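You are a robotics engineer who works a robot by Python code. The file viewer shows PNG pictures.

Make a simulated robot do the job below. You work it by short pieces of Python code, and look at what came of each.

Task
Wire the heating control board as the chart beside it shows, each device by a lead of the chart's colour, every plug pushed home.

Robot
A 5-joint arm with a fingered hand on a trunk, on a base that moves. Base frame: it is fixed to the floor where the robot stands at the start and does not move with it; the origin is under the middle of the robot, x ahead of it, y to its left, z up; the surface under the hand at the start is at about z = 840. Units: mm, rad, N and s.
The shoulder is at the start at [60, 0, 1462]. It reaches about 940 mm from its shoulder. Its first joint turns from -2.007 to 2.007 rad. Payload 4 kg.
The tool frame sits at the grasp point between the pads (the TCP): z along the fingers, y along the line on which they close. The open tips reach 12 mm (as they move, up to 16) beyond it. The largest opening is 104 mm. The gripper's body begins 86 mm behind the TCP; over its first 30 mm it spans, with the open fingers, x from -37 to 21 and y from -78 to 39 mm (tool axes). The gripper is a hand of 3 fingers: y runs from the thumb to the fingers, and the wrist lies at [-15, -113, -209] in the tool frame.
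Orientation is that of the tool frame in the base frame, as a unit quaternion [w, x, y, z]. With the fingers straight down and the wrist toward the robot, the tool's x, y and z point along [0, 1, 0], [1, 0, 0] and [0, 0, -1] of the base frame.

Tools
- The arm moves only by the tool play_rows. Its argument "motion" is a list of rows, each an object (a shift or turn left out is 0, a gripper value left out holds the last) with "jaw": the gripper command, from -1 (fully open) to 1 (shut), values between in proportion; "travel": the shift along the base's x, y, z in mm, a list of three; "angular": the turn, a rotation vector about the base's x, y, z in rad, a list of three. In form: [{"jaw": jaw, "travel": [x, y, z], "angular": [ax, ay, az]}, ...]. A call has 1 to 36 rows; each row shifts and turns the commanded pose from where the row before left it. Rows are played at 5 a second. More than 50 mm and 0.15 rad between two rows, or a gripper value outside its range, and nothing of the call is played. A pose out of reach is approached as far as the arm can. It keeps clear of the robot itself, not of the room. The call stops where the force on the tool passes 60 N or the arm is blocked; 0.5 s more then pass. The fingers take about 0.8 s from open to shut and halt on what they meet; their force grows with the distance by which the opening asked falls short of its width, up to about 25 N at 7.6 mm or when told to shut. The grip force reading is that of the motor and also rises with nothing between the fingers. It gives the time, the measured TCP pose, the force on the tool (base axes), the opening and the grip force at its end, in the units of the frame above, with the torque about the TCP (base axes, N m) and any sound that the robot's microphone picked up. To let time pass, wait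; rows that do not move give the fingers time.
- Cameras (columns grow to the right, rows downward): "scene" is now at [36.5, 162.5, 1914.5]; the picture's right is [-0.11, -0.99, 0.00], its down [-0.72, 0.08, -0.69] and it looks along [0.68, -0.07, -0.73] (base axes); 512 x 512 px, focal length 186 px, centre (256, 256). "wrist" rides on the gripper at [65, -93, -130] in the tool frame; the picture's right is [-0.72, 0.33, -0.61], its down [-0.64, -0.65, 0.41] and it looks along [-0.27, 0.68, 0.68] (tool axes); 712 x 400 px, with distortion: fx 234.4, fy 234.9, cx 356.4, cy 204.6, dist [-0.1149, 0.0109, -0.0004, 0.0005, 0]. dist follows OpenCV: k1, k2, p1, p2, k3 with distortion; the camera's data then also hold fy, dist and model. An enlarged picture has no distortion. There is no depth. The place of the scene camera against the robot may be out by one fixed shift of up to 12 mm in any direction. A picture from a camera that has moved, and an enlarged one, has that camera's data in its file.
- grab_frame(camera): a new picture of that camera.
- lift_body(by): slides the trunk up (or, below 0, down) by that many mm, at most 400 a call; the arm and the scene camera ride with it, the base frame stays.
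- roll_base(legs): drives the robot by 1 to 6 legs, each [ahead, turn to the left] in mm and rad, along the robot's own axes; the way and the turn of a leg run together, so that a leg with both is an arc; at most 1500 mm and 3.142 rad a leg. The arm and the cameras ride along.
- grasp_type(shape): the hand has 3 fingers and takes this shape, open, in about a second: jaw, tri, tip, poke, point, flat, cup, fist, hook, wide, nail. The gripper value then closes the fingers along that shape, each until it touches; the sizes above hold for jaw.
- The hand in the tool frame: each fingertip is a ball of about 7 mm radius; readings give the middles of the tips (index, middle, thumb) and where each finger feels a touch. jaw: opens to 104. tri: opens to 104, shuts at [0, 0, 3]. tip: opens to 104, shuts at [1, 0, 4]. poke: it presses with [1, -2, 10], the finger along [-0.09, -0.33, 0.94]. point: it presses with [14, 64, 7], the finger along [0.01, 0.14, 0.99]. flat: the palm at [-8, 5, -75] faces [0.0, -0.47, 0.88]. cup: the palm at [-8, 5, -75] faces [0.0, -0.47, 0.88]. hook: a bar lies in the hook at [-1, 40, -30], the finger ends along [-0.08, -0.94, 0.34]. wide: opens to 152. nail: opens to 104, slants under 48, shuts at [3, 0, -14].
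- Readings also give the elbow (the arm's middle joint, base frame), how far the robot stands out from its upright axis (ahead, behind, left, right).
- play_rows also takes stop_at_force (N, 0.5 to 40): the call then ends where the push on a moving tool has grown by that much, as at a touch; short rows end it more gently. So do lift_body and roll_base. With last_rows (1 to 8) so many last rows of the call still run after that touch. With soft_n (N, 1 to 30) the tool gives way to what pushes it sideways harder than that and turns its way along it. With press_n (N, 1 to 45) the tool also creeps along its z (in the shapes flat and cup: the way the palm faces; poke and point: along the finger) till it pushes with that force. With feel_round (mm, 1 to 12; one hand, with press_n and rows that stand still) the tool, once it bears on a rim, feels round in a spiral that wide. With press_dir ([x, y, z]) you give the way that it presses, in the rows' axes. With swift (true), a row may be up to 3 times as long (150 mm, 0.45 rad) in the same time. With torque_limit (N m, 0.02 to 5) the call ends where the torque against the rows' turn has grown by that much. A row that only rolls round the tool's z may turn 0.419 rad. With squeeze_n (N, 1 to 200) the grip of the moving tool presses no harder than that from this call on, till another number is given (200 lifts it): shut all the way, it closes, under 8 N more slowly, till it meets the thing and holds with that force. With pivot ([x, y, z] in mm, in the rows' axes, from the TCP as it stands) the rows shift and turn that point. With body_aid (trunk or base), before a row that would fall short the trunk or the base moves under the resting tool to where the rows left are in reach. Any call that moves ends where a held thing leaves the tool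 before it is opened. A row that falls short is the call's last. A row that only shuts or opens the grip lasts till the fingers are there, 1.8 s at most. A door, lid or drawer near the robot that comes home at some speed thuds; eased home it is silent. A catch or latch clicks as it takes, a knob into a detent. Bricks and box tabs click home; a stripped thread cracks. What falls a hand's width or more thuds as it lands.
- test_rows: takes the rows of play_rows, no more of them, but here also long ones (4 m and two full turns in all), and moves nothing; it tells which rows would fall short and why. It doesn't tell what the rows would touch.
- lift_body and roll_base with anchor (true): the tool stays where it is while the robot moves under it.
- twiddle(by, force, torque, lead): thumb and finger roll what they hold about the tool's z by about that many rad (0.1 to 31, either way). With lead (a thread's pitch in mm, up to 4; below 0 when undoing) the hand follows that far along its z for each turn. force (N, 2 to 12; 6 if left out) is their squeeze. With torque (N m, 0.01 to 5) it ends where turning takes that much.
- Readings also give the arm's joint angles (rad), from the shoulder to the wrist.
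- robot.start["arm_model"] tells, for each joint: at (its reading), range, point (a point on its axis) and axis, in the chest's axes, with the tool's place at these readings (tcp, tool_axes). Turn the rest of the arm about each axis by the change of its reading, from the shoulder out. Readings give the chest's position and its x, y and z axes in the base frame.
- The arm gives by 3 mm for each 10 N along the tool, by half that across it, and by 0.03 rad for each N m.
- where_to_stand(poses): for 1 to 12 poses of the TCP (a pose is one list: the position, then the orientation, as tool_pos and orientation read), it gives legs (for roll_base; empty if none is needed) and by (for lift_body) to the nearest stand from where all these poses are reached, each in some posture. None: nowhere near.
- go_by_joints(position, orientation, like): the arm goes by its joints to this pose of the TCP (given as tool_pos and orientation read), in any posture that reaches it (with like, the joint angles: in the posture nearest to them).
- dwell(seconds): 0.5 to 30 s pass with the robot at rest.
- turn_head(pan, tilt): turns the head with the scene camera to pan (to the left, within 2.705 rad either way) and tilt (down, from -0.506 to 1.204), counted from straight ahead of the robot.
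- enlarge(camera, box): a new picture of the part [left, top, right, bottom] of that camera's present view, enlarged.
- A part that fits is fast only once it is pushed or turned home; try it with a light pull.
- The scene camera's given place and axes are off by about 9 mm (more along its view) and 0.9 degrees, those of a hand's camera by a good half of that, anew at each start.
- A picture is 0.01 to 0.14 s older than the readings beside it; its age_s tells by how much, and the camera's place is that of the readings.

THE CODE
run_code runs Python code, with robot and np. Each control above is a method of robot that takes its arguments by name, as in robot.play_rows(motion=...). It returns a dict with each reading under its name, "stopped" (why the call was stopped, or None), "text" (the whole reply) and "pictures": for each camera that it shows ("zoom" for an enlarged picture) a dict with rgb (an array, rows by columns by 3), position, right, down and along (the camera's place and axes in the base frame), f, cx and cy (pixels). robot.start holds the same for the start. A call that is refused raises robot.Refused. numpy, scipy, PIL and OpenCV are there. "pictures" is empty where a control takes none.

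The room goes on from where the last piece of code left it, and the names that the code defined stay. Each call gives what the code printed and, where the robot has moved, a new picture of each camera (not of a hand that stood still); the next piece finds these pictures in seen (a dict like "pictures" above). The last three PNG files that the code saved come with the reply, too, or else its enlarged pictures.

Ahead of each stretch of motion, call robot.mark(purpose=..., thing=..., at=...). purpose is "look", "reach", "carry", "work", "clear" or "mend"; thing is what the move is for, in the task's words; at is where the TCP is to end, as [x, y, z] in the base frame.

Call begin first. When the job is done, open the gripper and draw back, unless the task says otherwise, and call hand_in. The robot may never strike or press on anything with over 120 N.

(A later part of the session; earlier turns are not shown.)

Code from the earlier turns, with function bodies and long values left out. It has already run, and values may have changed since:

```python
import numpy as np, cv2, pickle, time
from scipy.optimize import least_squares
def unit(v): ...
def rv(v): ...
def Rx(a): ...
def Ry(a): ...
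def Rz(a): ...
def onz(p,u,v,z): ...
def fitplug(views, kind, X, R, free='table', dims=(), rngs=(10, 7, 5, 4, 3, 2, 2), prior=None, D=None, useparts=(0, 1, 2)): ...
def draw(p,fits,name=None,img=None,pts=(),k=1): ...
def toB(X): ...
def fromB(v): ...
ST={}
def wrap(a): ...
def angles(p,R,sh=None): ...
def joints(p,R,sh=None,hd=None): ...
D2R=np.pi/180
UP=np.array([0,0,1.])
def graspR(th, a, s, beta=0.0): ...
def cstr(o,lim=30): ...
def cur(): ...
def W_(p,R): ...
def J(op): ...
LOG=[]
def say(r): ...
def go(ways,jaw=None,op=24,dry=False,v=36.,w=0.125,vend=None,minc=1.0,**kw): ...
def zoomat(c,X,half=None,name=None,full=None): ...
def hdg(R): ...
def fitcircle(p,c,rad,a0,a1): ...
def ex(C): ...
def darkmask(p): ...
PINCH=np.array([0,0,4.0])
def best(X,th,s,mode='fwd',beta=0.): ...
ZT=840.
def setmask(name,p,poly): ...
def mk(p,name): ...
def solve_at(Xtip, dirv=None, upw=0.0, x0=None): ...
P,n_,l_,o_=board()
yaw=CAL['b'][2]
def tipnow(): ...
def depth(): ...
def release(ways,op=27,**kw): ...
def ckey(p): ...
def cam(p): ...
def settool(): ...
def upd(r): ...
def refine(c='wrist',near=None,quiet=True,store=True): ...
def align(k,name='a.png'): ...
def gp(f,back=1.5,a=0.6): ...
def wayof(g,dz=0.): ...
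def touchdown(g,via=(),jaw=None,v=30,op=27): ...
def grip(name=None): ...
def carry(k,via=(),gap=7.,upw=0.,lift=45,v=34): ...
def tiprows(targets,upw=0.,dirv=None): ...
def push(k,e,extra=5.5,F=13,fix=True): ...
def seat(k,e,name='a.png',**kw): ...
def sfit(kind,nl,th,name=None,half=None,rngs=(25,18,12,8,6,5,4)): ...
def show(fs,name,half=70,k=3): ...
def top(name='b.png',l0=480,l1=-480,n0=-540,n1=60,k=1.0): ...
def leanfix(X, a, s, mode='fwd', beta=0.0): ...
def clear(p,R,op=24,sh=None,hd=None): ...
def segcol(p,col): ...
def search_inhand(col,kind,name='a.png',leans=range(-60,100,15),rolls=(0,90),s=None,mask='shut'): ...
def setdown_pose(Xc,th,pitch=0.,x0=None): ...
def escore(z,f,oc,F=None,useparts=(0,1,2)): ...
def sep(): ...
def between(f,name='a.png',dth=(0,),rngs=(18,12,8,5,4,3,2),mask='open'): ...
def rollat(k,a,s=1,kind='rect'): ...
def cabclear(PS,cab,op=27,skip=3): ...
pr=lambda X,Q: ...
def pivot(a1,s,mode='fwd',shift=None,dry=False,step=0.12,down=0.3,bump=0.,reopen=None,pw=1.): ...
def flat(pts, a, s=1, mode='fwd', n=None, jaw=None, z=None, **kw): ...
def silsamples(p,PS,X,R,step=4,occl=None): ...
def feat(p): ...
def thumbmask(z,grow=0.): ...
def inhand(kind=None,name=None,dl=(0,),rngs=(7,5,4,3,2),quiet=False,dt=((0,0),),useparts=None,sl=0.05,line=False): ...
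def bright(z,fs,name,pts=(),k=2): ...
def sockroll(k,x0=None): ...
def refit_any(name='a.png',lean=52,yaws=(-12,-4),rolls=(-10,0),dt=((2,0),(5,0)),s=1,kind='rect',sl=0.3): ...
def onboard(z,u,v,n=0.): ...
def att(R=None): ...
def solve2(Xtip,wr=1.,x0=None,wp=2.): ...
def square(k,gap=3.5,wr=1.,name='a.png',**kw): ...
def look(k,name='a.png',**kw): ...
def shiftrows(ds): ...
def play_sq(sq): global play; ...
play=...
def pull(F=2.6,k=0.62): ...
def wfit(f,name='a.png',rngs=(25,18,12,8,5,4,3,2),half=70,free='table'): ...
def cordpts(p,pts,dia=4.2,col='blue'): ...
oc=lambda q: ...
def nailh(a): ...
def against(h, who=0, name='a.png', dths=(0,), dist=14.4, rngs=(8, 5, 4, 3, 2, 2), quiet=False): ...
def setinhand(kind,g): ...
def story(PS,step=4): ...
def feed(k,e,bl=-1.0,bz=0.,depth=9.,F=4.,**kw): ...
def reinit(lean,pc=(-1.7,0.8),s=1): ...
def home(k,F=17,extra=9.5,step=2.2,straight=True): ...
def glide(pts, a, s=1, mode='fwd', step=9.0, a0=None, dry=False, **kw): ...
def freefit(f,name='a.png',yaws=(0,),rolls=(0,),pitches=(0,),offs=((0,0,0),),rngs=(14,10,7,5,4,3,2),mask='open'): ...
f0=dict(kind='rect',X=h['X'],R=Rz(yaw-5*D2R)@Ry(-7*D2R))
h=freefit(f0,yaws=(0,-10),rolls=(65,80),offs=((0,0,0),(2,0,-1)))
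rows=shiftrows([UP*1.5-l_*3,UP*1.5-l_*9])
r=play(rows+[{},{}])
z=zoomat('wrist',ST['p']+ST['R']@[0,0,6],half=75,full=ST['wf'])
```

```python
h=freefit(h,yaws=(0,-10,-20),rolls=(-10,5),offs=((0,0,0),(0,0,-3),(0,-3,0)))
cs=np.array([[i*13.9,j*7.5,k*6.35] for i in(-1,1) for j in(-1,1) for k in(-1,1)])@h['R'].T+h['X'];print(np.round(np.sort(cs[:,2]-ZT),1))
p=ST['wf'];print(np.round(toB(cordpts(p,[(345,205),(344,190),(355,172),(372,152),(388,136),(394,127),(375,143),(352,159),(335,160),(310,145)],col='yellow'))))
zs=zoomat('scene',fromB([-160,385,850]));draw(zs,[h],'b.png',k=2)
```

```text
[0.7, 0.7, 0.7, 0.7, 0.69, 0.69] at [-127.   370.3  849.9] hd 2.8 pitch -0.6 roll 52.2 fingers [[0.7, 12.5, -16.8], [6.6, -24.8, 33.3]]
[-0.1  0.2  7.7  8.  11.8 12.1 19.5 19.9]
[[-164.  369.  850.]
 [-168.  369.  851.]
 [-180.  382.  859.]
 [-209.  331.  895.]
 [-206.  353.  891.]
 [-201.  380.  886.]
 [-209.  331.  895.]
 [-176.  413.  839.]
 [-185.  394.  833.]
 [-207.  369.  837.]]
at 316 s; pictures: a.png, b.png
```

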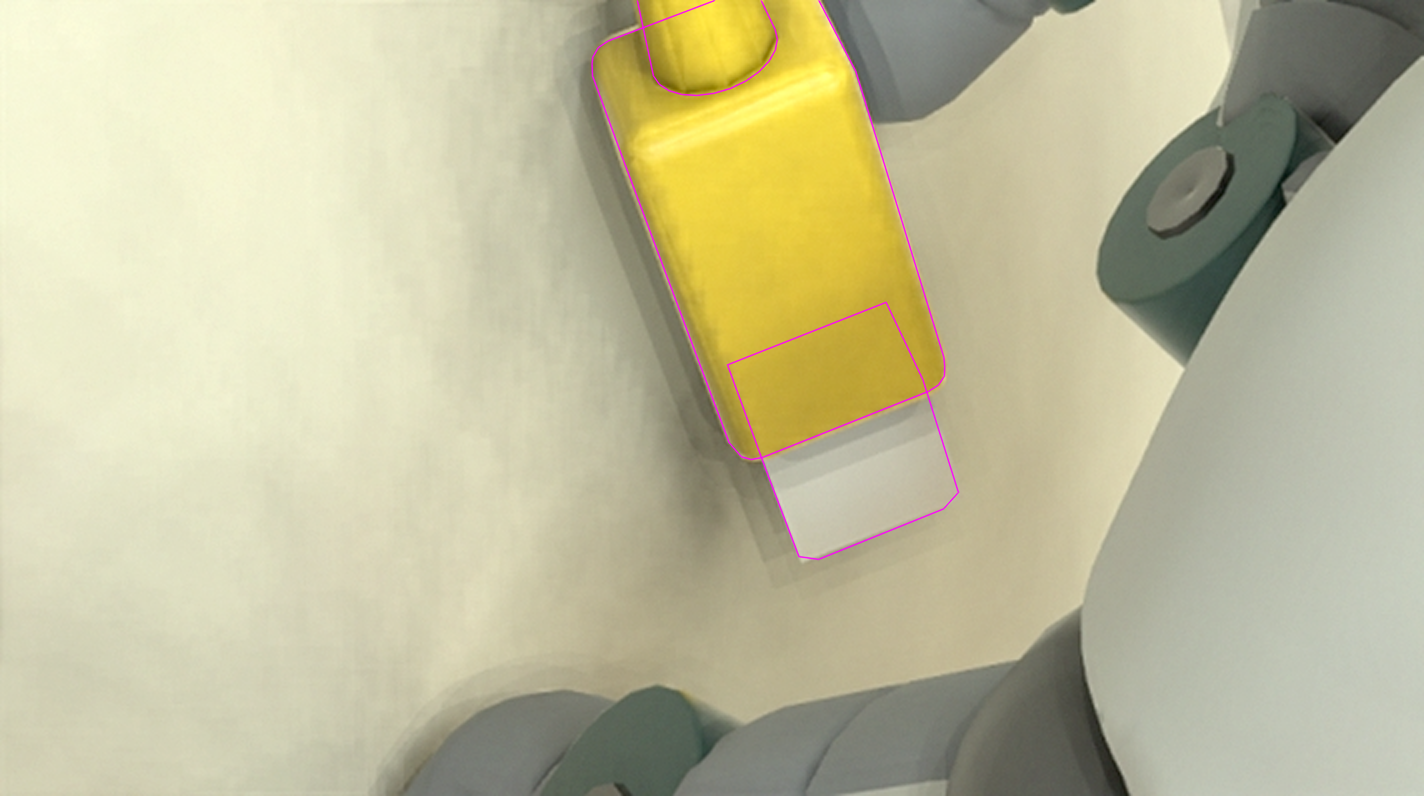

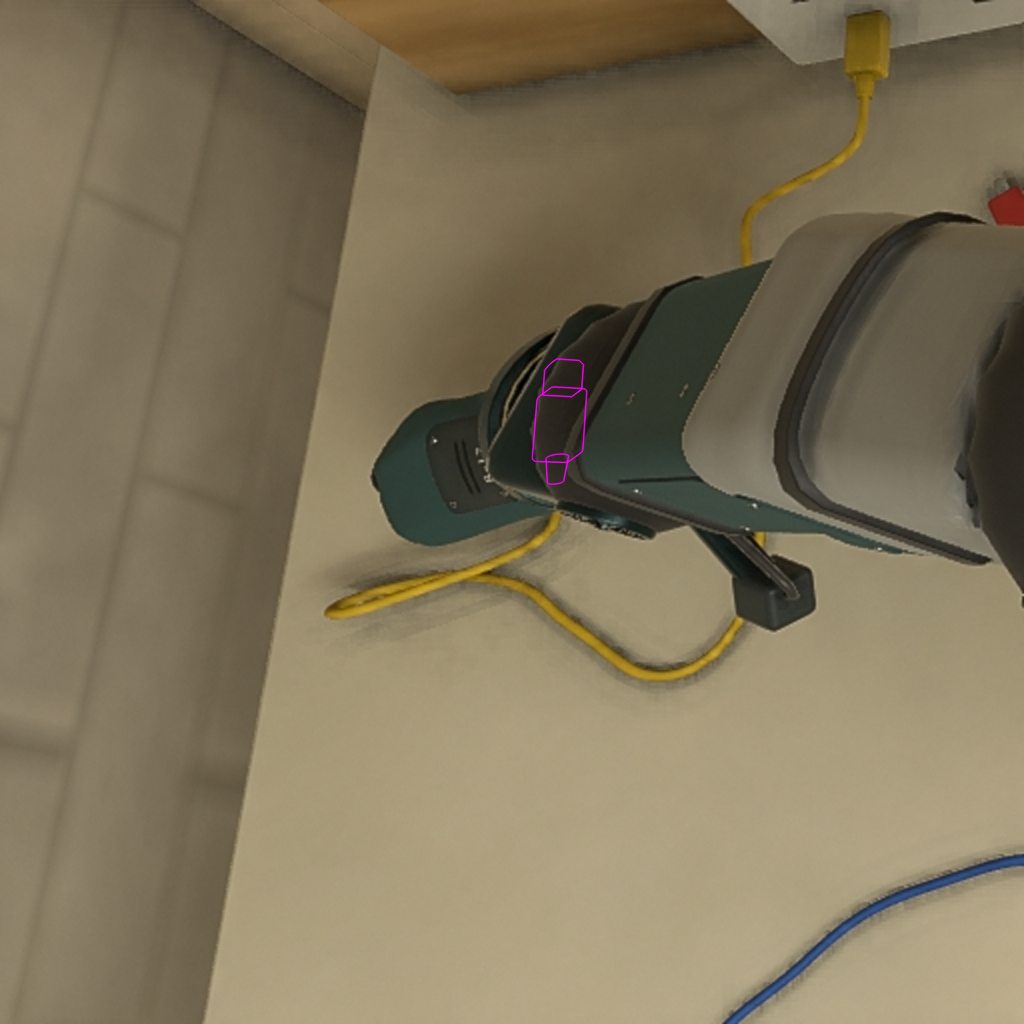

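```python
for be in (-20,-25,-30):
  for a in (30,34):
    X=h['X']-h['R'][:,0]*1.5;X[2]=ZT+9.3+14.5*np.sin(-be*D2R)
    g=leanfix(X,a*D2R,1,'fwd',be*D2R);ft=np.array([[0.6,14.5,4.3],[0.3,-14.5,3.2]]);FT=g['p']+ft@g['R'].T
    print(be,a,'suited %.1f'%np.degrees(g['th']-yaw),np.round([g['phi'],g['rho']],2),round(g['D']),cstr(clear(g['p'],g['R'],16),45),'fingers in plug',np.round((FT-h['X'])@h['R'],1).tolist())
```

```text
-20 30 suited 0.4 [ 0.46 -0.55] 673 tips 2 tip; table 14 thb; joint 25 [-1.13  1.8   0.76 -0.52 -0.55]; trunk 37 fore fingers in plug [[-1.4, 15.4, -5.5], [-2.7, -8.5, 10.8]]
-20 34 suited 3.6 [ 0.43 -0.62] 673 tips 2 tip; table 13 thb; joint 25 [-1.13  1.81  0.75 -0.57 -0.62]; trunk 35 fore fingers in plug [[-2.1, 15.4, -5.6], [-2.0, -8.6, 10.8]]
-25 30 suited -0.7 [ 0.38 -0.51] 673 tips 2 tip; table 13 thb; joint 25 [-1.12  1.83  0.75 -0.63 -0.51]; trunk 34 fore fingers in plug [[-1.2, 17.0, -3.7], [-3.0, -8.2, 10.4]]
-25 34 suited 2.4 [ 0.35 -0.57] 674 tips 2 tip; table 12 thb; joint 24 [-1.13  1.84  0.75 -0.66 -0.57]; trunk 32 fore fingers in plug [[-1.9, 17.0, -3.8], [-2.3, -8.3, 10.5]]
-30 30 suited -1.6 [ 0.3  -0.47] 675 tips 2 tip; table 11 thb; joint 23 [-1.12  1.87  0.73 -0.72 -0.47]; trunk 29 fore fingers in plug [[-1.0, 18.5, -1.9], [-3.1, -7.9, 10.0]]
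-30 34 suited 1.5 [ 0.28 -0.53] 676 tips 2 tip; table 10 thb; joint 22 [-1.12  1.88  0.72 -0.75 -0.53]; trunk 26 fore fingers in plug [[-1.7, 18.5, -2.0], [-2.5, -8.0, 10.0]]
at 316 s; pictures: none, as the robot has not moved
```

```python
Qp=h['R'];Xc=h['X'];ii=Xc+Qp@[-1.5,14.5,1.5]
A=np.linspace(0,np.pi/2,200);T=Xc+np.c_[np.full(200,-1.5),-5.8-8.7*np.cos(A),4.65+8.7*np.sin(A)]@Qp.T;tt=T[np.argmin(np.abs(T[:,2]-ZT-9))]
be=-np.arcsin(unit(ii-tt)[2]);mid=(ii+tt)/2;print(np.degrees(be),np.linalg.norm(ii-tt),toB(ii),toB(tt),(tt-Xc)@Qp)
g=leanfix(mid,31*D2R,1,'fwd',be);print(np.degrees(g['th']-yaw),cstr(clear(g['p'],g['R'],20),30))
op=19.;lift=((op+14)-np.linalg.norm(ii-tt))/2*np.sin(-be)+0.3
g1=leanfix(mid+UP*lift,31*D2R,1,'fwd',be)
robot.mark(purpose='mend',thing='yellow plug: roll it flat in the pinch',at=[float(v) for v in g1['p']])
w0=wayof(g1,5);w0[3:]=(cur()[3:]+2*w0[3:])/3
go([w0,wayof(g1)],v=10,w=0.1,op=30,jaw=lambda i,N:J(46+(op-46)*min(1,max(0,(i+1-N*0.4)/(N*0.6)))))
print(ST['r']['fingertips']);h=freefit(h,yaws=(0,),rolls=(0,-10,10),offs=((0,0,0),(0,-2,0),(0,2,0)))
```

```text
-29.362144350658593 27.053347314528004 [-128.71  377.91  862.28] [-127.69  354.36  849.02] [ -1.5  -10.42  12.02]
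-0.8522917754741189 tips 0 tip; table 9 thb; joint 26 [-1.12  1.86  0.76 -0.74 -0.49]
rows 8 | tips -0 tip@8; table 9 thb@8; joint 19 [-1.13  1.76  0.68 -0.15 -0.76]@1
t 318.2 stop: None B [-130.7  365.1  861.2] F [0.5, -0.7, 0.1] w 19.3 gf 0.1 []
   miss [-0.1  0.4  1.9] [-1. -2.  5.]
[[1.2, 11.3, 1.8], [-9.0, -3.6, -47.6], [0.7, -11.7, 1.2]]
[0.93, 0.93, 0.93, 0.93, 0.77, 0.77] at [-128.   371.1  851.8] hd 4.0 pitch -0.3 roll 53.4 fingers [[-2.1, 14.2, 4.6], [-3.5, -6.5, 14.6]]
at 318 s; pictures: scene, wrist, a.png
```

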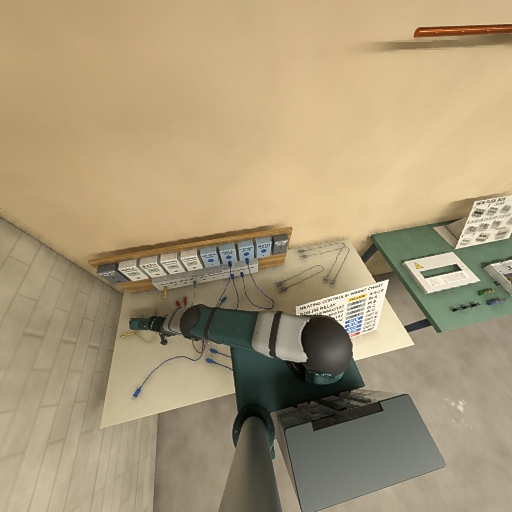

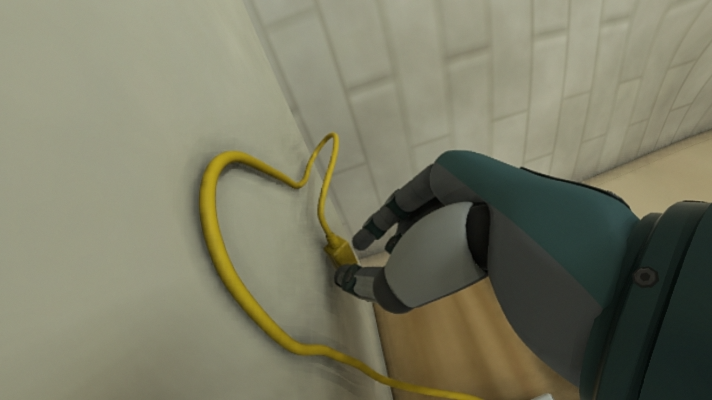

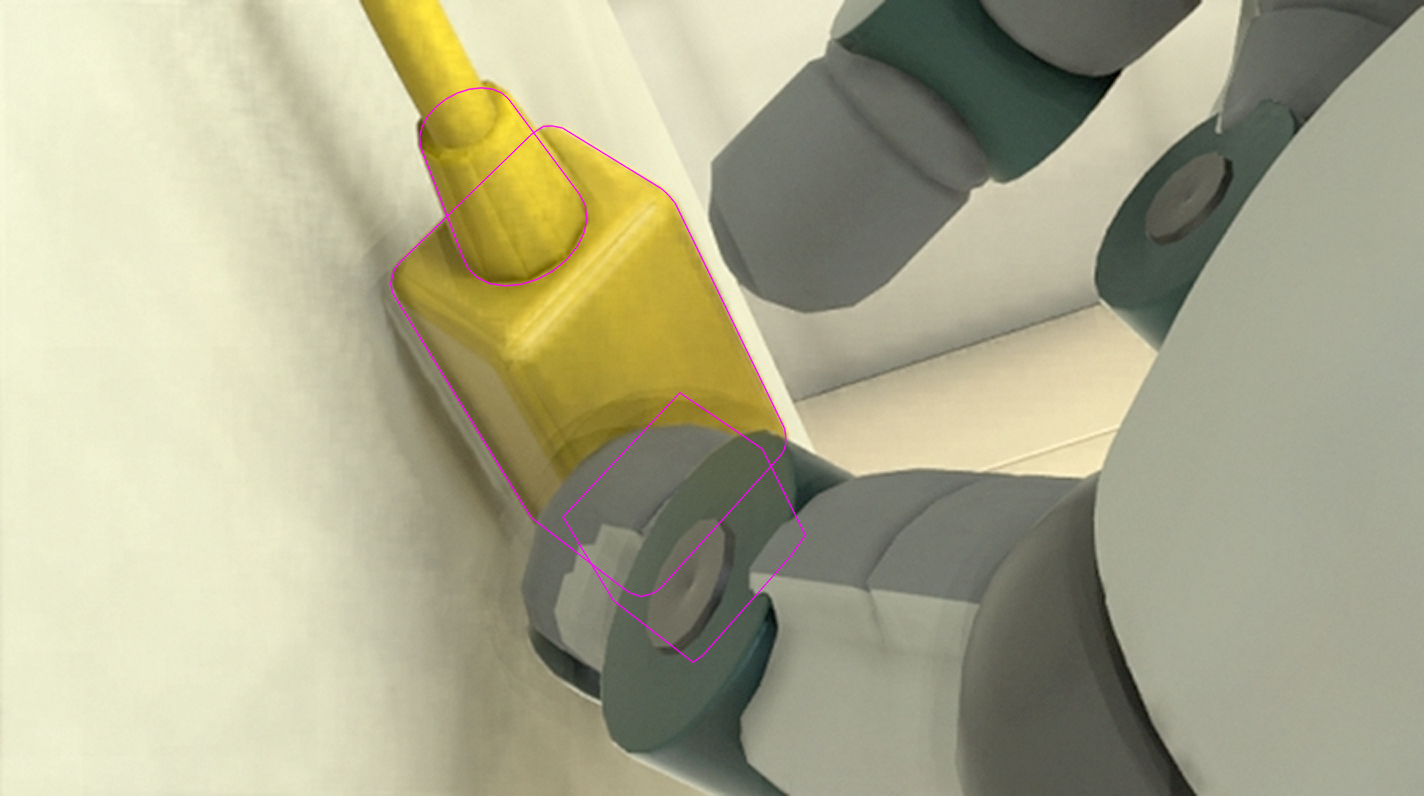

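```python
r=upd(robot.dwell(seconds=0.5));say(r);print(r['fingertips'])
z=zoomat('wrist',ST['p']+ST['R']@[0,0,6],half=60,full=ST['wf']);ft=np.array(r['fingertips'])
bright(z,[h],'a.png',pts=list(ST['p']+ft[[0,2]]@ST['R'].T))
for t in LOG[-8:]:
    print([l for l in t.split('\n') if l.startswith(('grip_w','gripper_f','fingertips','touch'))])
```

```text
t 318.8 stop: None B [-130.7  365.   861. ] F [-0.2, 0.2, -0.2] w 18.1 gf 0.0 ['mean force: [0.05, -0.2, -0.14]']
[[0.3, 16.1, 4.0], [-8.5, -3.9, -46.4], [-0.2, -17.9, 2.6]]
['grip_width: 11.2', 'gripper_force: 10.9', 'fingertips: [[1.6, 10.1, 2.6], [-8.6, -2.4, -59.6], [0.0, -13.9, 2.7]]', 'touch: [[0.8, 5.6, 2.9], -, [0.8, -9.1, 2.9]]']
['grip_width: 10.5', 'gripper_force: 3.2', 'fingertips: [[1.3, 10.4, 4.5], [-8.2, -3.2, -53.9], [0.4, -12.1, 2.4]]', 'touch: [[0.9, 7.2, 6.2], -, [0.1, -9.7, 2.7]]']
['grip_width: 9.7', 'gripper_force: 11.2', 'fingertips: [[0.8, 7.3, 3.2], [-8.1, -3.1, -57.2], [0.1, -12.3, 2.2]]', 'touch: [[1.4, 4.7, 3.5], -, [-0.1, -10.2, 3.2]]']
['grip_width: 13.5', 'gripper_force: 0.0', 'fingertips: [[1.4, 10.4, 3.5], [-8.1, -3.1, -57.2], [0.1, -14.8, 2.3]]', 'touch: [[2.7, 9.6, 9.4], -, [1.4, -12.1, 5.1]]']
['grip_width: 17.8', 'gripper_force: 0.1', 'fingertips: [[0.3, 13.1, 3.0], [-8.1, -3.1, -57.2], [-0.4, -15.5, 3.0]]', 'touch: [-, -, [3.4, -17.7, 11.0]]']
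['grip_width: 24.8', 'gripper_force: 1.7', 'fingertips: [[1.4, 13.3, 1.7], [-8.1, -4.3, -52.1], [1.1, -14.8, 1.0]]', 'touch: [[0.4, 7.3, -0.1], -, [1.3, -7.2, 3.4]]']
['grip_width: 45.8', 'gripper_force: 0.2', 'fingertips: [[0.8, 31.1, 4.3], [-9.0, -3.1, -46.9], [0.4, -31.6, 3.2]]']
['grip_width: 19.3', 'gripper_force: 0.1', 'fingertips: [[1.2, 11.3, 1.8], [-9.0, -3.6, -47.6], [0.7, -11.7, 1.2]]']
at 319 s; pictures: scene, wrist, a.png
```

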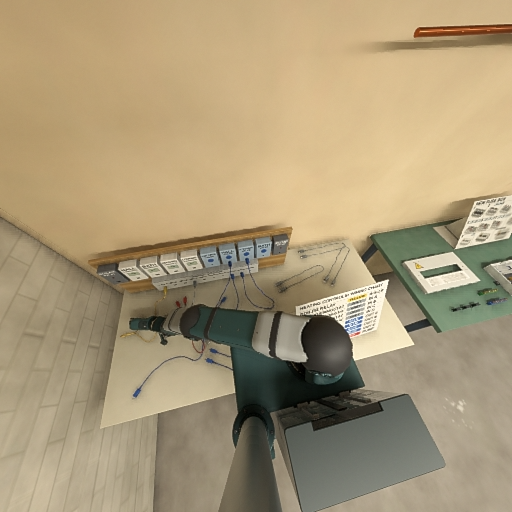

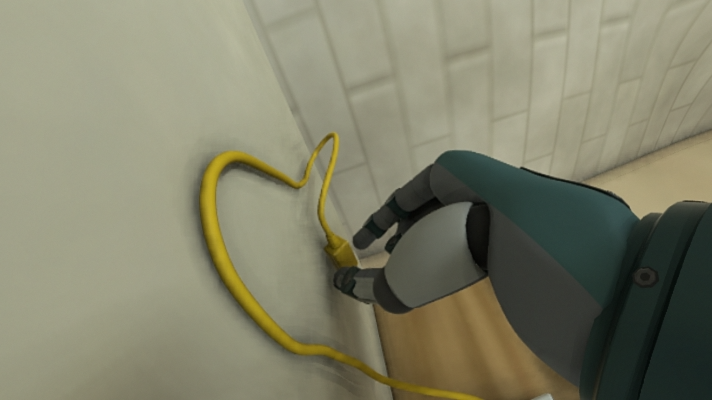

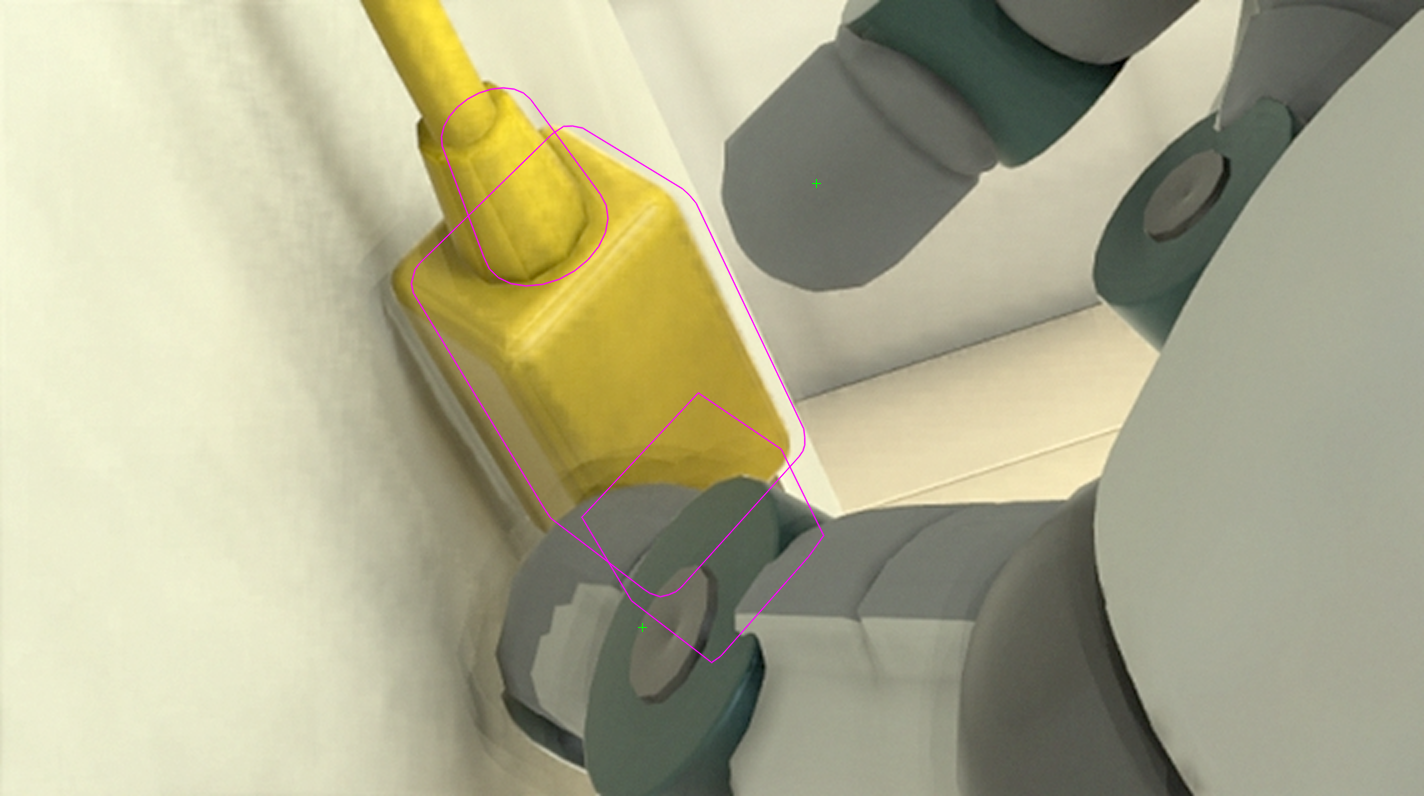

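```python
r=play(shiftrows([l_*1.4-UP*1.2,l_*1.4-UP*2.2]),quiet=True)
r=play([{'jaw':1.0},{}],squeeze_n=4);print(r['fingertips'])
h=freefit(h,yaws=(0,),rolls=(0,-12,12),offs=((0,0,0),(0,-2,0),(0,2,0)))
```

```text
t 320.7 stop: None B [-129.6  365.8  859.6] F [1.0, -1.2, 3.2] w 7.5 gf 4.3 ['mean force: [-0.11, -0.5, 1.82]', 'touch: [[1.7, 5.2, 6.5], -, [3.2, -7.9, 7.1]]']
[[1.0, 8.7, 4.3], [-9.3, -4.0, -52.9], [0.6, -10.4, 1.4]]
[0.9, 0.9, 0.9, 0.85, 0.47, 0.41] at [-130.   370.6  849.9] hd 5.2 pitch -0.5 roll 62.8 fingers [[1.7, 11.3, 1.1], [-1.2, -3.0, 13.7]]
at 321 s; pictures: scene, wrist, a.png
```

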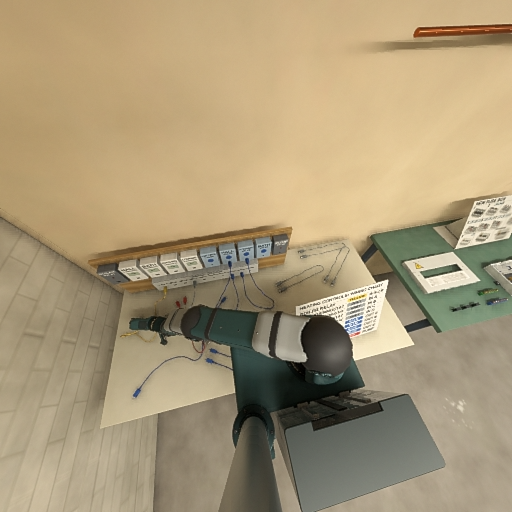

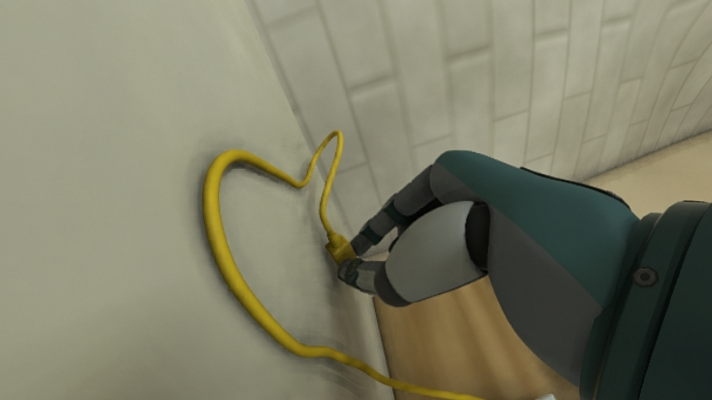

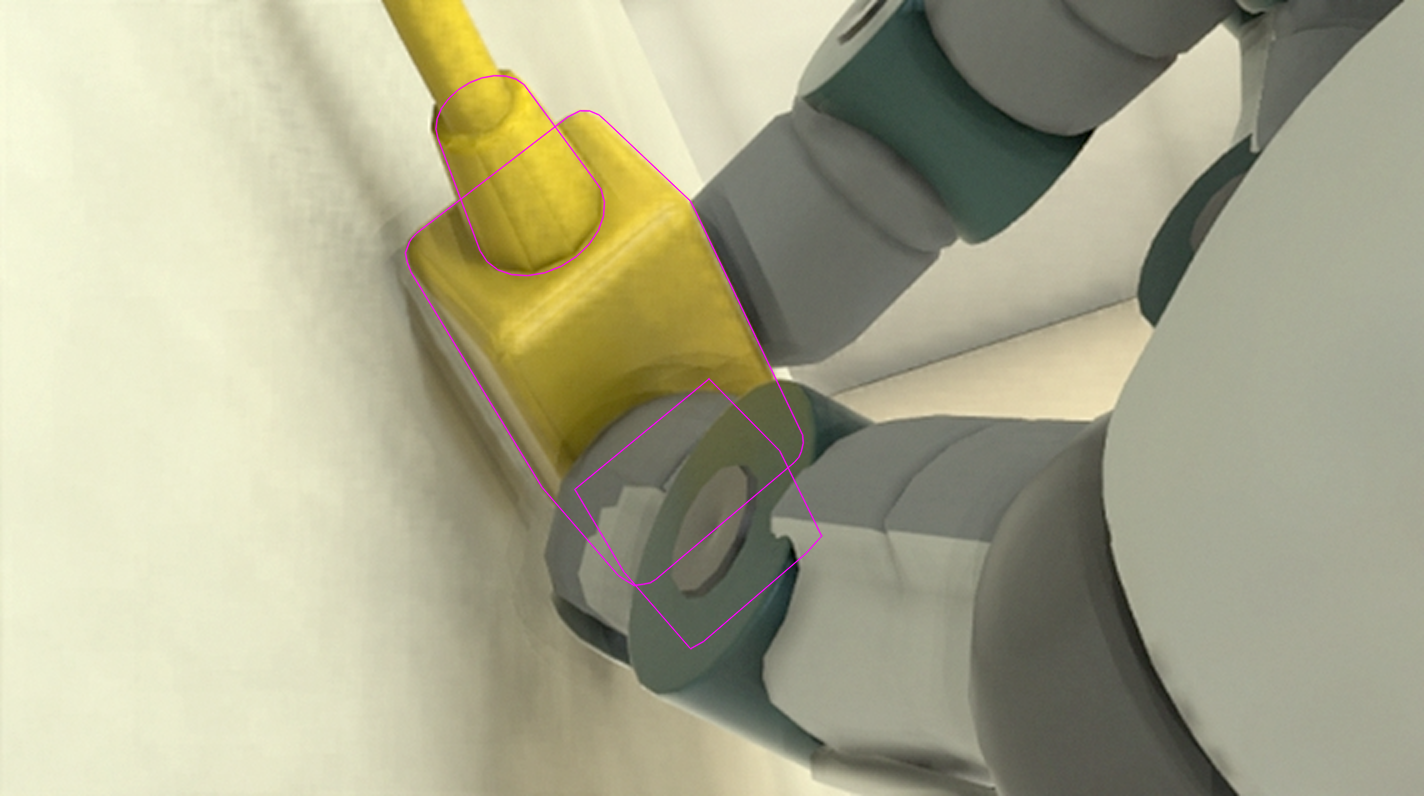

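```python
for nl in ((-130,370),(-135,345)):
  for a,be in ((31,10),(31,15),(24,15)):
    g=leanfix(fromB([nl[0],nl[1],ZT+9.3+13.3*np.sin(be*D2R)]),a*D2R,1,'fwd',be*D2R);print(nl,a,be,'suited %.1f'%np.degrees(g['th']-yaw),round(g['D']),cstr(clear(g['p'],g['R'],16),30))
for nl in ((-440,135),(-425,125)):
  for a,be in ((29,0),(29,-35)):
    g=leanfix(fromB([nl[0],nl[1],ZT+9.3+13.3*abs(np.sin(be*D2R))]),a*D2R,1,'rev',be*D2R);print(nl,a,be,'suited %.1f'%np.degrees(g['th']-yaw),np.round([g['phi'],g['rho']],2),round(g['D']),cstr(clear(g['p'],g['R'],16),40))
# the broad-face grip straight into the relay: closing line upright
for sh_l in (-298,-230,-180):
  for dz in (0,-50):
    sh=fromB([-460,sh_l,ST['sh'][2]+dz]);out=[]
    for a in np.arange(15,60,1.):
        R=graspR(yaw,a*D2R,1,-np.pi/2);p=P[0]-n_*15-R@PINCH;out.append((abs(angles(p,R,sh)[3]),a,p,R))
    _,a,p,R=min(out,key=lambda o:o[0]);q,m,el,D=joints(p,R,sh);print(sh_l,dz,a,round(D),np.round(q,2),cstr(clear(p,R,14,sh),45))
```

```text
(-130, 370) 31 10 suited 16.1 701 tips 1 tip; table 14 idx; joint -4 [-1.15  1.94  0.21  0.31 -0.94]; trunk 17 fore
(-130, 370) 31 15 suited 20.9 708 tips 1 tip; table 13 idx; joint -10 [-1.15  1.93  0.21  0.39 -1.04]; trunk 19 fore
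(-130, 370) 24 15 suited 14.6 723 tips 1 tip; table 14 idx; joint -25 [-1.14  1.9   0.21  0.49 -0.88]; trunk 23 fore
(-135, 345) 31 10 suited 15.7 680 tips 1 tip; table 14 idx; joint 18 [-1.14  1.73  0.67  0.06 -0.94]
(-135, 345) 31 15 suited 20.5 686 tips 1 tip; table 13 idx; joint 11 [-1.14  1.76  0.58  0.19 -1.04]
(-135, 345) 24 15 suited 14.1 700 tips 1 tip; table 14 idx; joint -2 [-1.14  1.92  0.21  0.48 -0.88]; trunk 21 fore
(-440, 135) 29 0 suited 207.9 [2.37 2.4 ] 670 tips 2 tip; table 16 idx; joint 28 [-1.5   1.7   0.79  1.45  2.4 ]; post 25 upper
(-440, 135) 29 -35 suited 200.3 [2.91 2.72] 786 tips 1 tip; table 9 thb; joint -88 [-1.53  2.05  0.21  2.22  2.72]; trunk 14 fore; post 19 upper
(-425, 125) 29 0 suited 205.8 [2.37 2.4 ] 662 tips 2 tip; table 16 idx; joint 36 [-1.46  1.67  0.86  1.41  2.4 ]; post 32 upper
(-425, 125) 29 -35 suited 198.2 [2.91 2.72] 778 tips 1 tip; table 9 thb; joint -81 [-1.49  2.05  0.21  2.22  2.72]; trunk 12 fore; post 25 upper
-298 0 34.0 748 [-0.98  2.11  0.21 -1.4   0.01] board 43 tip; dev 8 tip; wc 43 hand; table 41 wrist; joint -50 [-0.98  2.11  0.21 -1.4   0.01]; trunk 9 fore
-298 -50 34.0 719 [-0.98  2.05  0.21 -1.34  0.01] board 43 tip; dev 8 tip; wc 43 hand; table 41 wrist; joint -21 [-0.98  2.05  0.21 -1.34  0.01]; trunk 17 fore
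-230 0 37.0 704 [-0.93  2.16  0.21 -1.45  0.  ] board 43 tip; dev 8 tip; table 41 wrist; joint -6 [-0.93  2.16  0.21 -1.45  0.  ]; trunk 12 fore
-230 -50 37.0 673 [-0.93  1.83  0.75 -1.65  0.  ] board 43 tip; dev 8 tip; table 41 wrist; joint 25 [-0.93  1.83  0.75 -1.65  0.  ]
-180 0 40.0 674 [-0.89  1.93  0.74 -1.74 -0.  ] board 43 tip; dev 8 tip; table 41 wrist; joint 24 [-0.89  1.93  0.74 -1.74 -0.  ]
-180 -50 40.0 642 [-0.89  1.72  1.02 -1.82 -0.  ] board 43 tip; dev 8 tip; table 41 wrist; joint 18 [-0.89  1.72  1.02 -1.82 -0.  ]
at 321 s; pictures: none, as the robot has not moved
```

```python
import inspect
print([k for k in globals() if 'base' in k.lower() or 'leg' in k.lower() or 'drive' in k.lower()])
def basepose():
    b=np.array(ST['r']['robot x, y, heading']);return np.r_[toB([b[0],b[1],0])[:2],wrap(b[2]-yaw)]
def simlegs(legs,b=None,N=12):
    b=basepose() if b is None else np.array(b,float);out=[]
    for d,t in legs:
        for i in range(N):
            b=b+[d/N*np.cos(b[2]+t/N/2),d/N*np.sin(b[2]+t/N/2),t/N];out.append(b)
    return np.array(out)
b0=basepose();print(b0,toB(ST['sh']))
def plan3(goal,d=200.):
    def res(x):
        e=simlegs([(-d,x[0]),(0,x[1]),(x[2],x[3])])[-1]-goal;return np.r_[e[:2],e[2]*300,(x[0]-x[3])*5]
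    s=np.sign(goal[1]-basepose()[1]);x=least_squares(res,[-s*0.5,s*1.0,d,-s*0.5]).x;return [[-d,float(x[0])],[0,float(x[1])],[float(x[2]),float(x[3])]]
legs=plan3(np.array([-521,-187,0.]),210.);T=simlegs(legs);print(legs,'mast margin',np.min(-542+42*np.cos(T[:,2])-128*np.abs(np.sin(T[:,2]))-T[:,0]))
```

```text
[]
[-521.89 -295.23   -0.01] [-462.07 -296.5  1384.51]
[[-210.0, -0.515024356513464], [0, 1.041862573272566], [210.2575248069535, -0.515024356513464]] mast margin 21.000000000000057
at 321 s; pictures: none, as the robot has not moved
```

```python
c=cur();w1=c.copy();w1[:3]+=UP*30-ST['R'][:,2]*6
W=[w1,np.r_[fromB([-165,330,975]),0.8,-0.9]]
robot.mark(purpose='mend',thing='yellow plug: stand further left for the upright pinch',at=[float(v) for v in W[-1][:3]])
release(W,op=32,v=28)
r=upd(robot.roll_base(legs=legs));say(r);print(basepose(),toB(ST['sh']))
refine('scene');im=top('b.png',l0=480,l1=-300,n0=-540,n1=60,k=1.5)
```

```text
rows 10 | tips 5 tip@1; table 14 thb@1
t 324.1 stop: None B [-164.5  330.8  972.6] F [-0.4, 0.6, -0.1] w 34.0 gf 0.0 []
   miss [-0.3  0.7 -2. ]
t 330.4 stop: None B [-163.8  439.6  973.1] F [-0.6, -0.2, 0.9] w 34.0 gf 0.2 []
[-519.93 -189.17   -0.01] [-457.77 -188.21 1383.55]
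scene refined by [0, 1, 2, 3, 4, 5, 8, 9, 11, 12, 14, 15, 16, 19] [-0.1  0.1  0.1] [0.  0.2 0.1] res 0.10
at 330 s; pictures: scene, wrist, b.png
```

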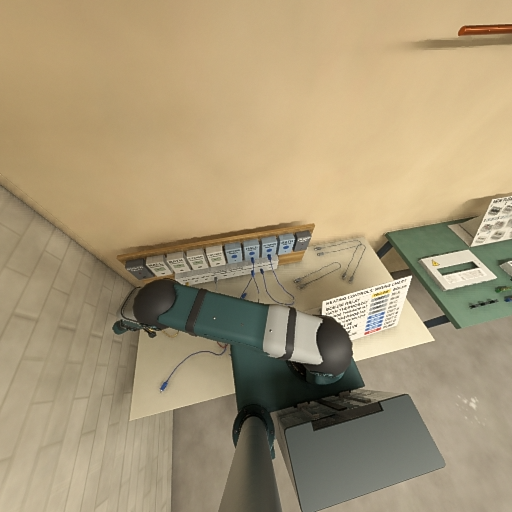

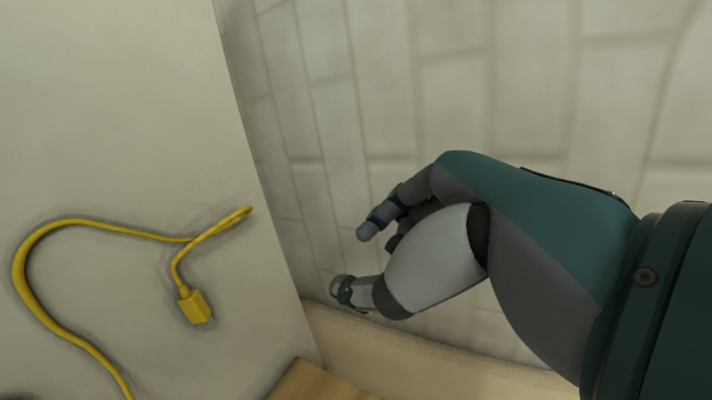

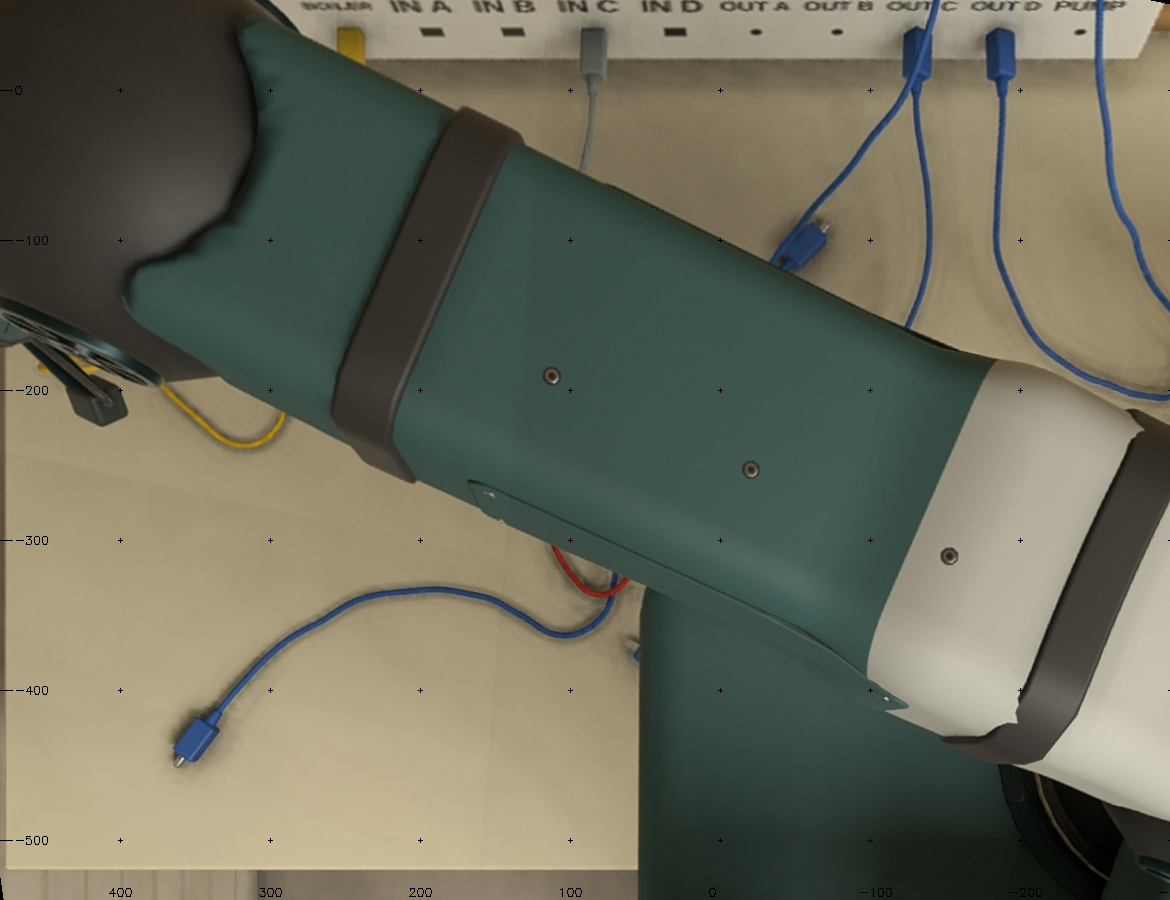

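```python
def tablefit(kind,X,R,name='a.png',yaws=(0,),rolls=(0,),offs=((0,0,0),),half=62,rngs=(20,14,10,7,5,4,3,2),oc=None):
    z=zoomat('wrist',X,half=half,full=ST['wf']);F=feat(z);out=[];oc=oc or thumbmask(z)
    cs=np.array([[i*12.2,j*5.8,k*4.65] for i in(-1,1) for j in(-1,1) for k in(-1,1)])
    for ya in yaws:
        for ro in rolls:
            for o in offs:
                h=fitplug([(z,oc)],kind,X+np.array(o,float),Rz(ya*D2R)@R@Rx(ro*D2R),free='all',rngs=rngs,prior=lambda X,Q:np.r_[(((cs@Q.T)[:,2]).min()+X[2]-1.7-ZT-0.7)/0.15,Q[2,0]/0.02]);h['sc']=escore(z,h,oc,F);out.append(h)
    h=max(out,key=lambda h:h['sc']);Q=h['R'];h['z']=z
    print(sorted([round(o['sc'],2) for o in out])[::-1][:6],'at',np.round(toB(h['X']),1),'hd %.1f pitch %.1f roll %.1f'%(np.degrees(wrap(hdg(Q)-yaw)),np.degrees(np.arcsin(Q[2,0])),np.degrees(np.arctan2(Q[2,1],Q[2,2]))))
    if name: bright(z,[h],name)
    return h
X0=onz(ST['wf'],196,307,ZT+9);print(toB(X0))
h=tablefit('rect',X0,Rz(yaw+4*D2R),rolls=(0,30,55,80),yaws=(0,-10))
out=[]
for a in np.arange(15,60,0.5):
    R=graspR(yaw,a*D2R,1,-np.pi/2);p=P[0]-n_*15-R@PINCH;out.append((abs(angles(p,R)[3]),a,p,R))
_,a90,p90,R90=min(out,key=lambda o:o[0]);print(a90,joints(p90,R90),W_(p90,R90))
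for a,be in ((a90,0),(a90,8),(a90,15)):
    g=leanfix(np.r_[h['X'][:2],ZT+9.3+13.3*np.sin(be*D2R)],a*D2R,1,'fwd',be*D2R);print(a,be,'suited %.1f'%np.degrees(g['th']-yaw),round(g['D']),cstr(clear(g['p'],g['R'],16),30))
```

```text
[-130.71  367.27  849.  ]
[0.84, 0.84, 0.84, 0.84, 0.84, 0.84] at [-132.1  366.3  850. ] hd 0.9 pitch 1.2 roll 54.9
39.0 (array([-0.89,  1.94,  0.7 , -1.72,  0.  ]), np.float64(0.20544412978987453), array([ 619.77,   57.05, 1225.98]), np.float64(677.3912695168519)) [ 829.55  411.76 1046.1    -0.65    0.  ]
39.0 0 suited 11.3 597 tips 2 tip; table 14 idx
39.0 8 suited 16.4 601 tips 1 tip; table 12 idx
39.0 15 suited 22.3 606 tips 1 tip; table 11 idx
at 330 s; pictures: a.png
```

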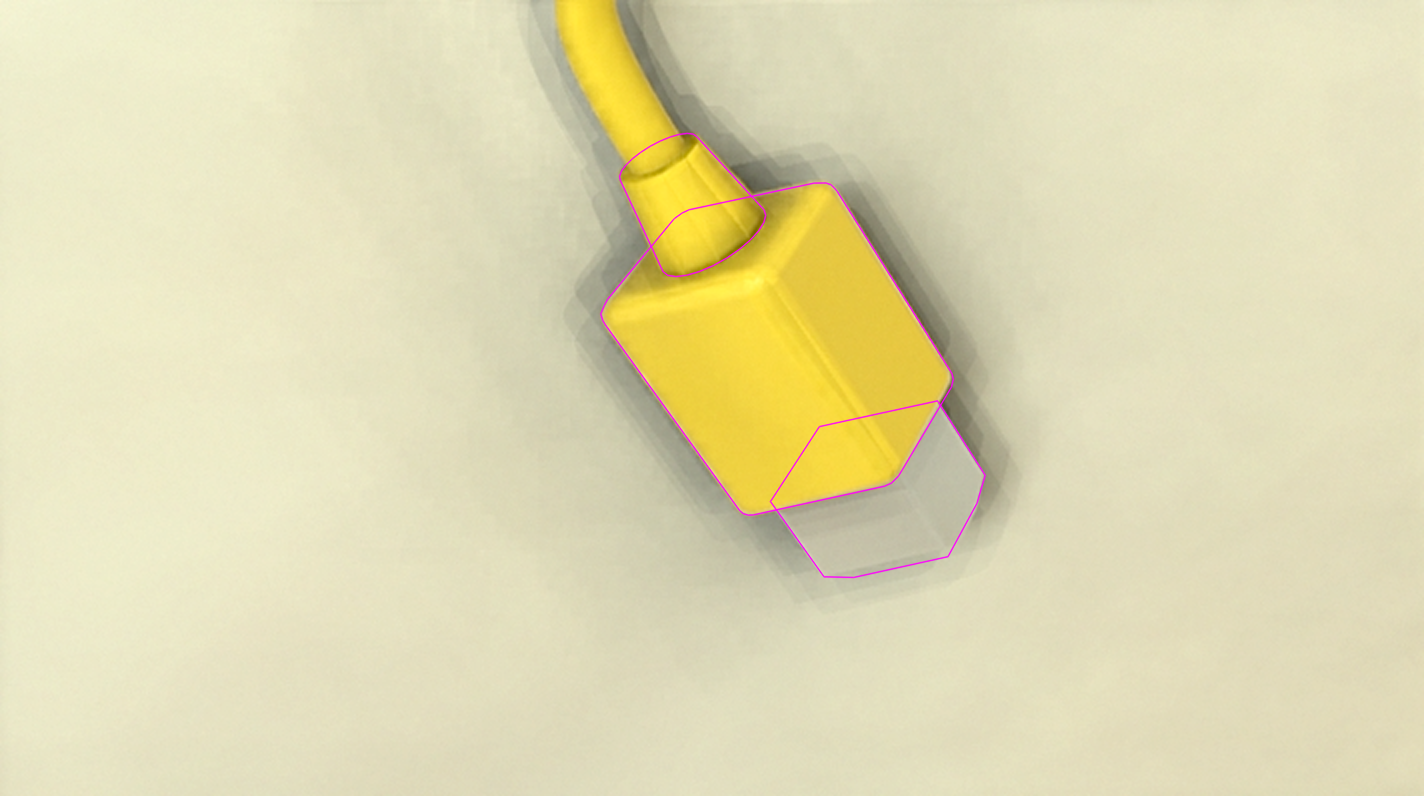

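```python
aR=best(P[0]-n_*16,yaw,1)['a']/D2R;print('lean for the relay',aR)
def tipsat(h,th,zc,sepv,along=-1.5,a=None,R=6.6,piv=None,hi=0.):
    # index on the raised face / upper edge of a plug rolled by th about its lower right edge, thumb on the table
    e=np.array([np.cos(hdg(h['R'])),np.sin(hdg(h['R'])),0]);l=np.cross(UP,e)
    if piv is None: piv=h['X']+h['R']@[along,-5.8,-4.65]
    q=np.array([11.6+1.7+R,4.65+zc]) if zc<=4.65 else np.array([11.6,9.3])+(1.7+R)*np.array([np.cos((zc-4.65)/(1.7+R)),np.sin((zc-4.65)/(1.7+R))])
    c,s=np.cos(th),np.sin(th);ii=piv+l*(q[0]*c-q[1]*s)+UP*(q[0]*s+q[1]*c)+UP*hi;zt=piv[2]-1.7+9.0+hi
    be=np.arcsin((ii[2]-zt)/sepv);mid=ii-(l*np.cos(be)+UP*np.sin(be))*sepv/2
    return leanfix(mid,a*D2R,1,'fwd',-be),be
th0=np.arctan2(h['R'][2,1],h['R'][2,2]);g,be=tipsat(h,th0,4.5,30.,a=aR+1,hi=4.);print(np.degrees(be),np.degrees(g['th']-yaw),cstr(clear(g['p'],g['R'],16)))
robot.mark(purpose='mend',thing='yellow plug: press it flat',at=[float(v) for v in g['p']])
go([wayof(g,30),wayof(g)],v=26,vend=3,op=16,jaw=J(16));r=upd(robot.dwell(seconds=0.5));print(r['fingertips'])
h=freefit(h,yaws=(0,),rolls=(0,-8,8),offs=((0,0,0),(0,-2,0),(0,2,0),(0,0,2),(0,0,-2)))
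```

```text
lean for the relay 33.924915729810515
28.348964185649702 -1.5608387705969937 tips 7 tip; table 15 thb
rows 10 | tips 7 tip@10; table 15 thb@10
t 332.7 stop: None B [-137.1  358.8  863.1] F [0.1, 0.2, 0.0] w 15.2 gf 0.1 []
   miss [-1.5  1.5 -0. ] [-0. -2.  1.]
[[1.0, 14.8, 3.8], [-9.0, -3.5, -46.7], [0.4, -15.9, 3.1]]
[0.93, 0.93, 0.93, 0.93, 0.93, 0.93] at [-131.6  369.6  850.2] hd 1.3 pitch -0.1 roll 54.2 fingers [[-3.5, 16.1, 7.8], [-4.7, -11.1, 22.1]]
at 333 s; pictures: scene, wrist, a.png
```

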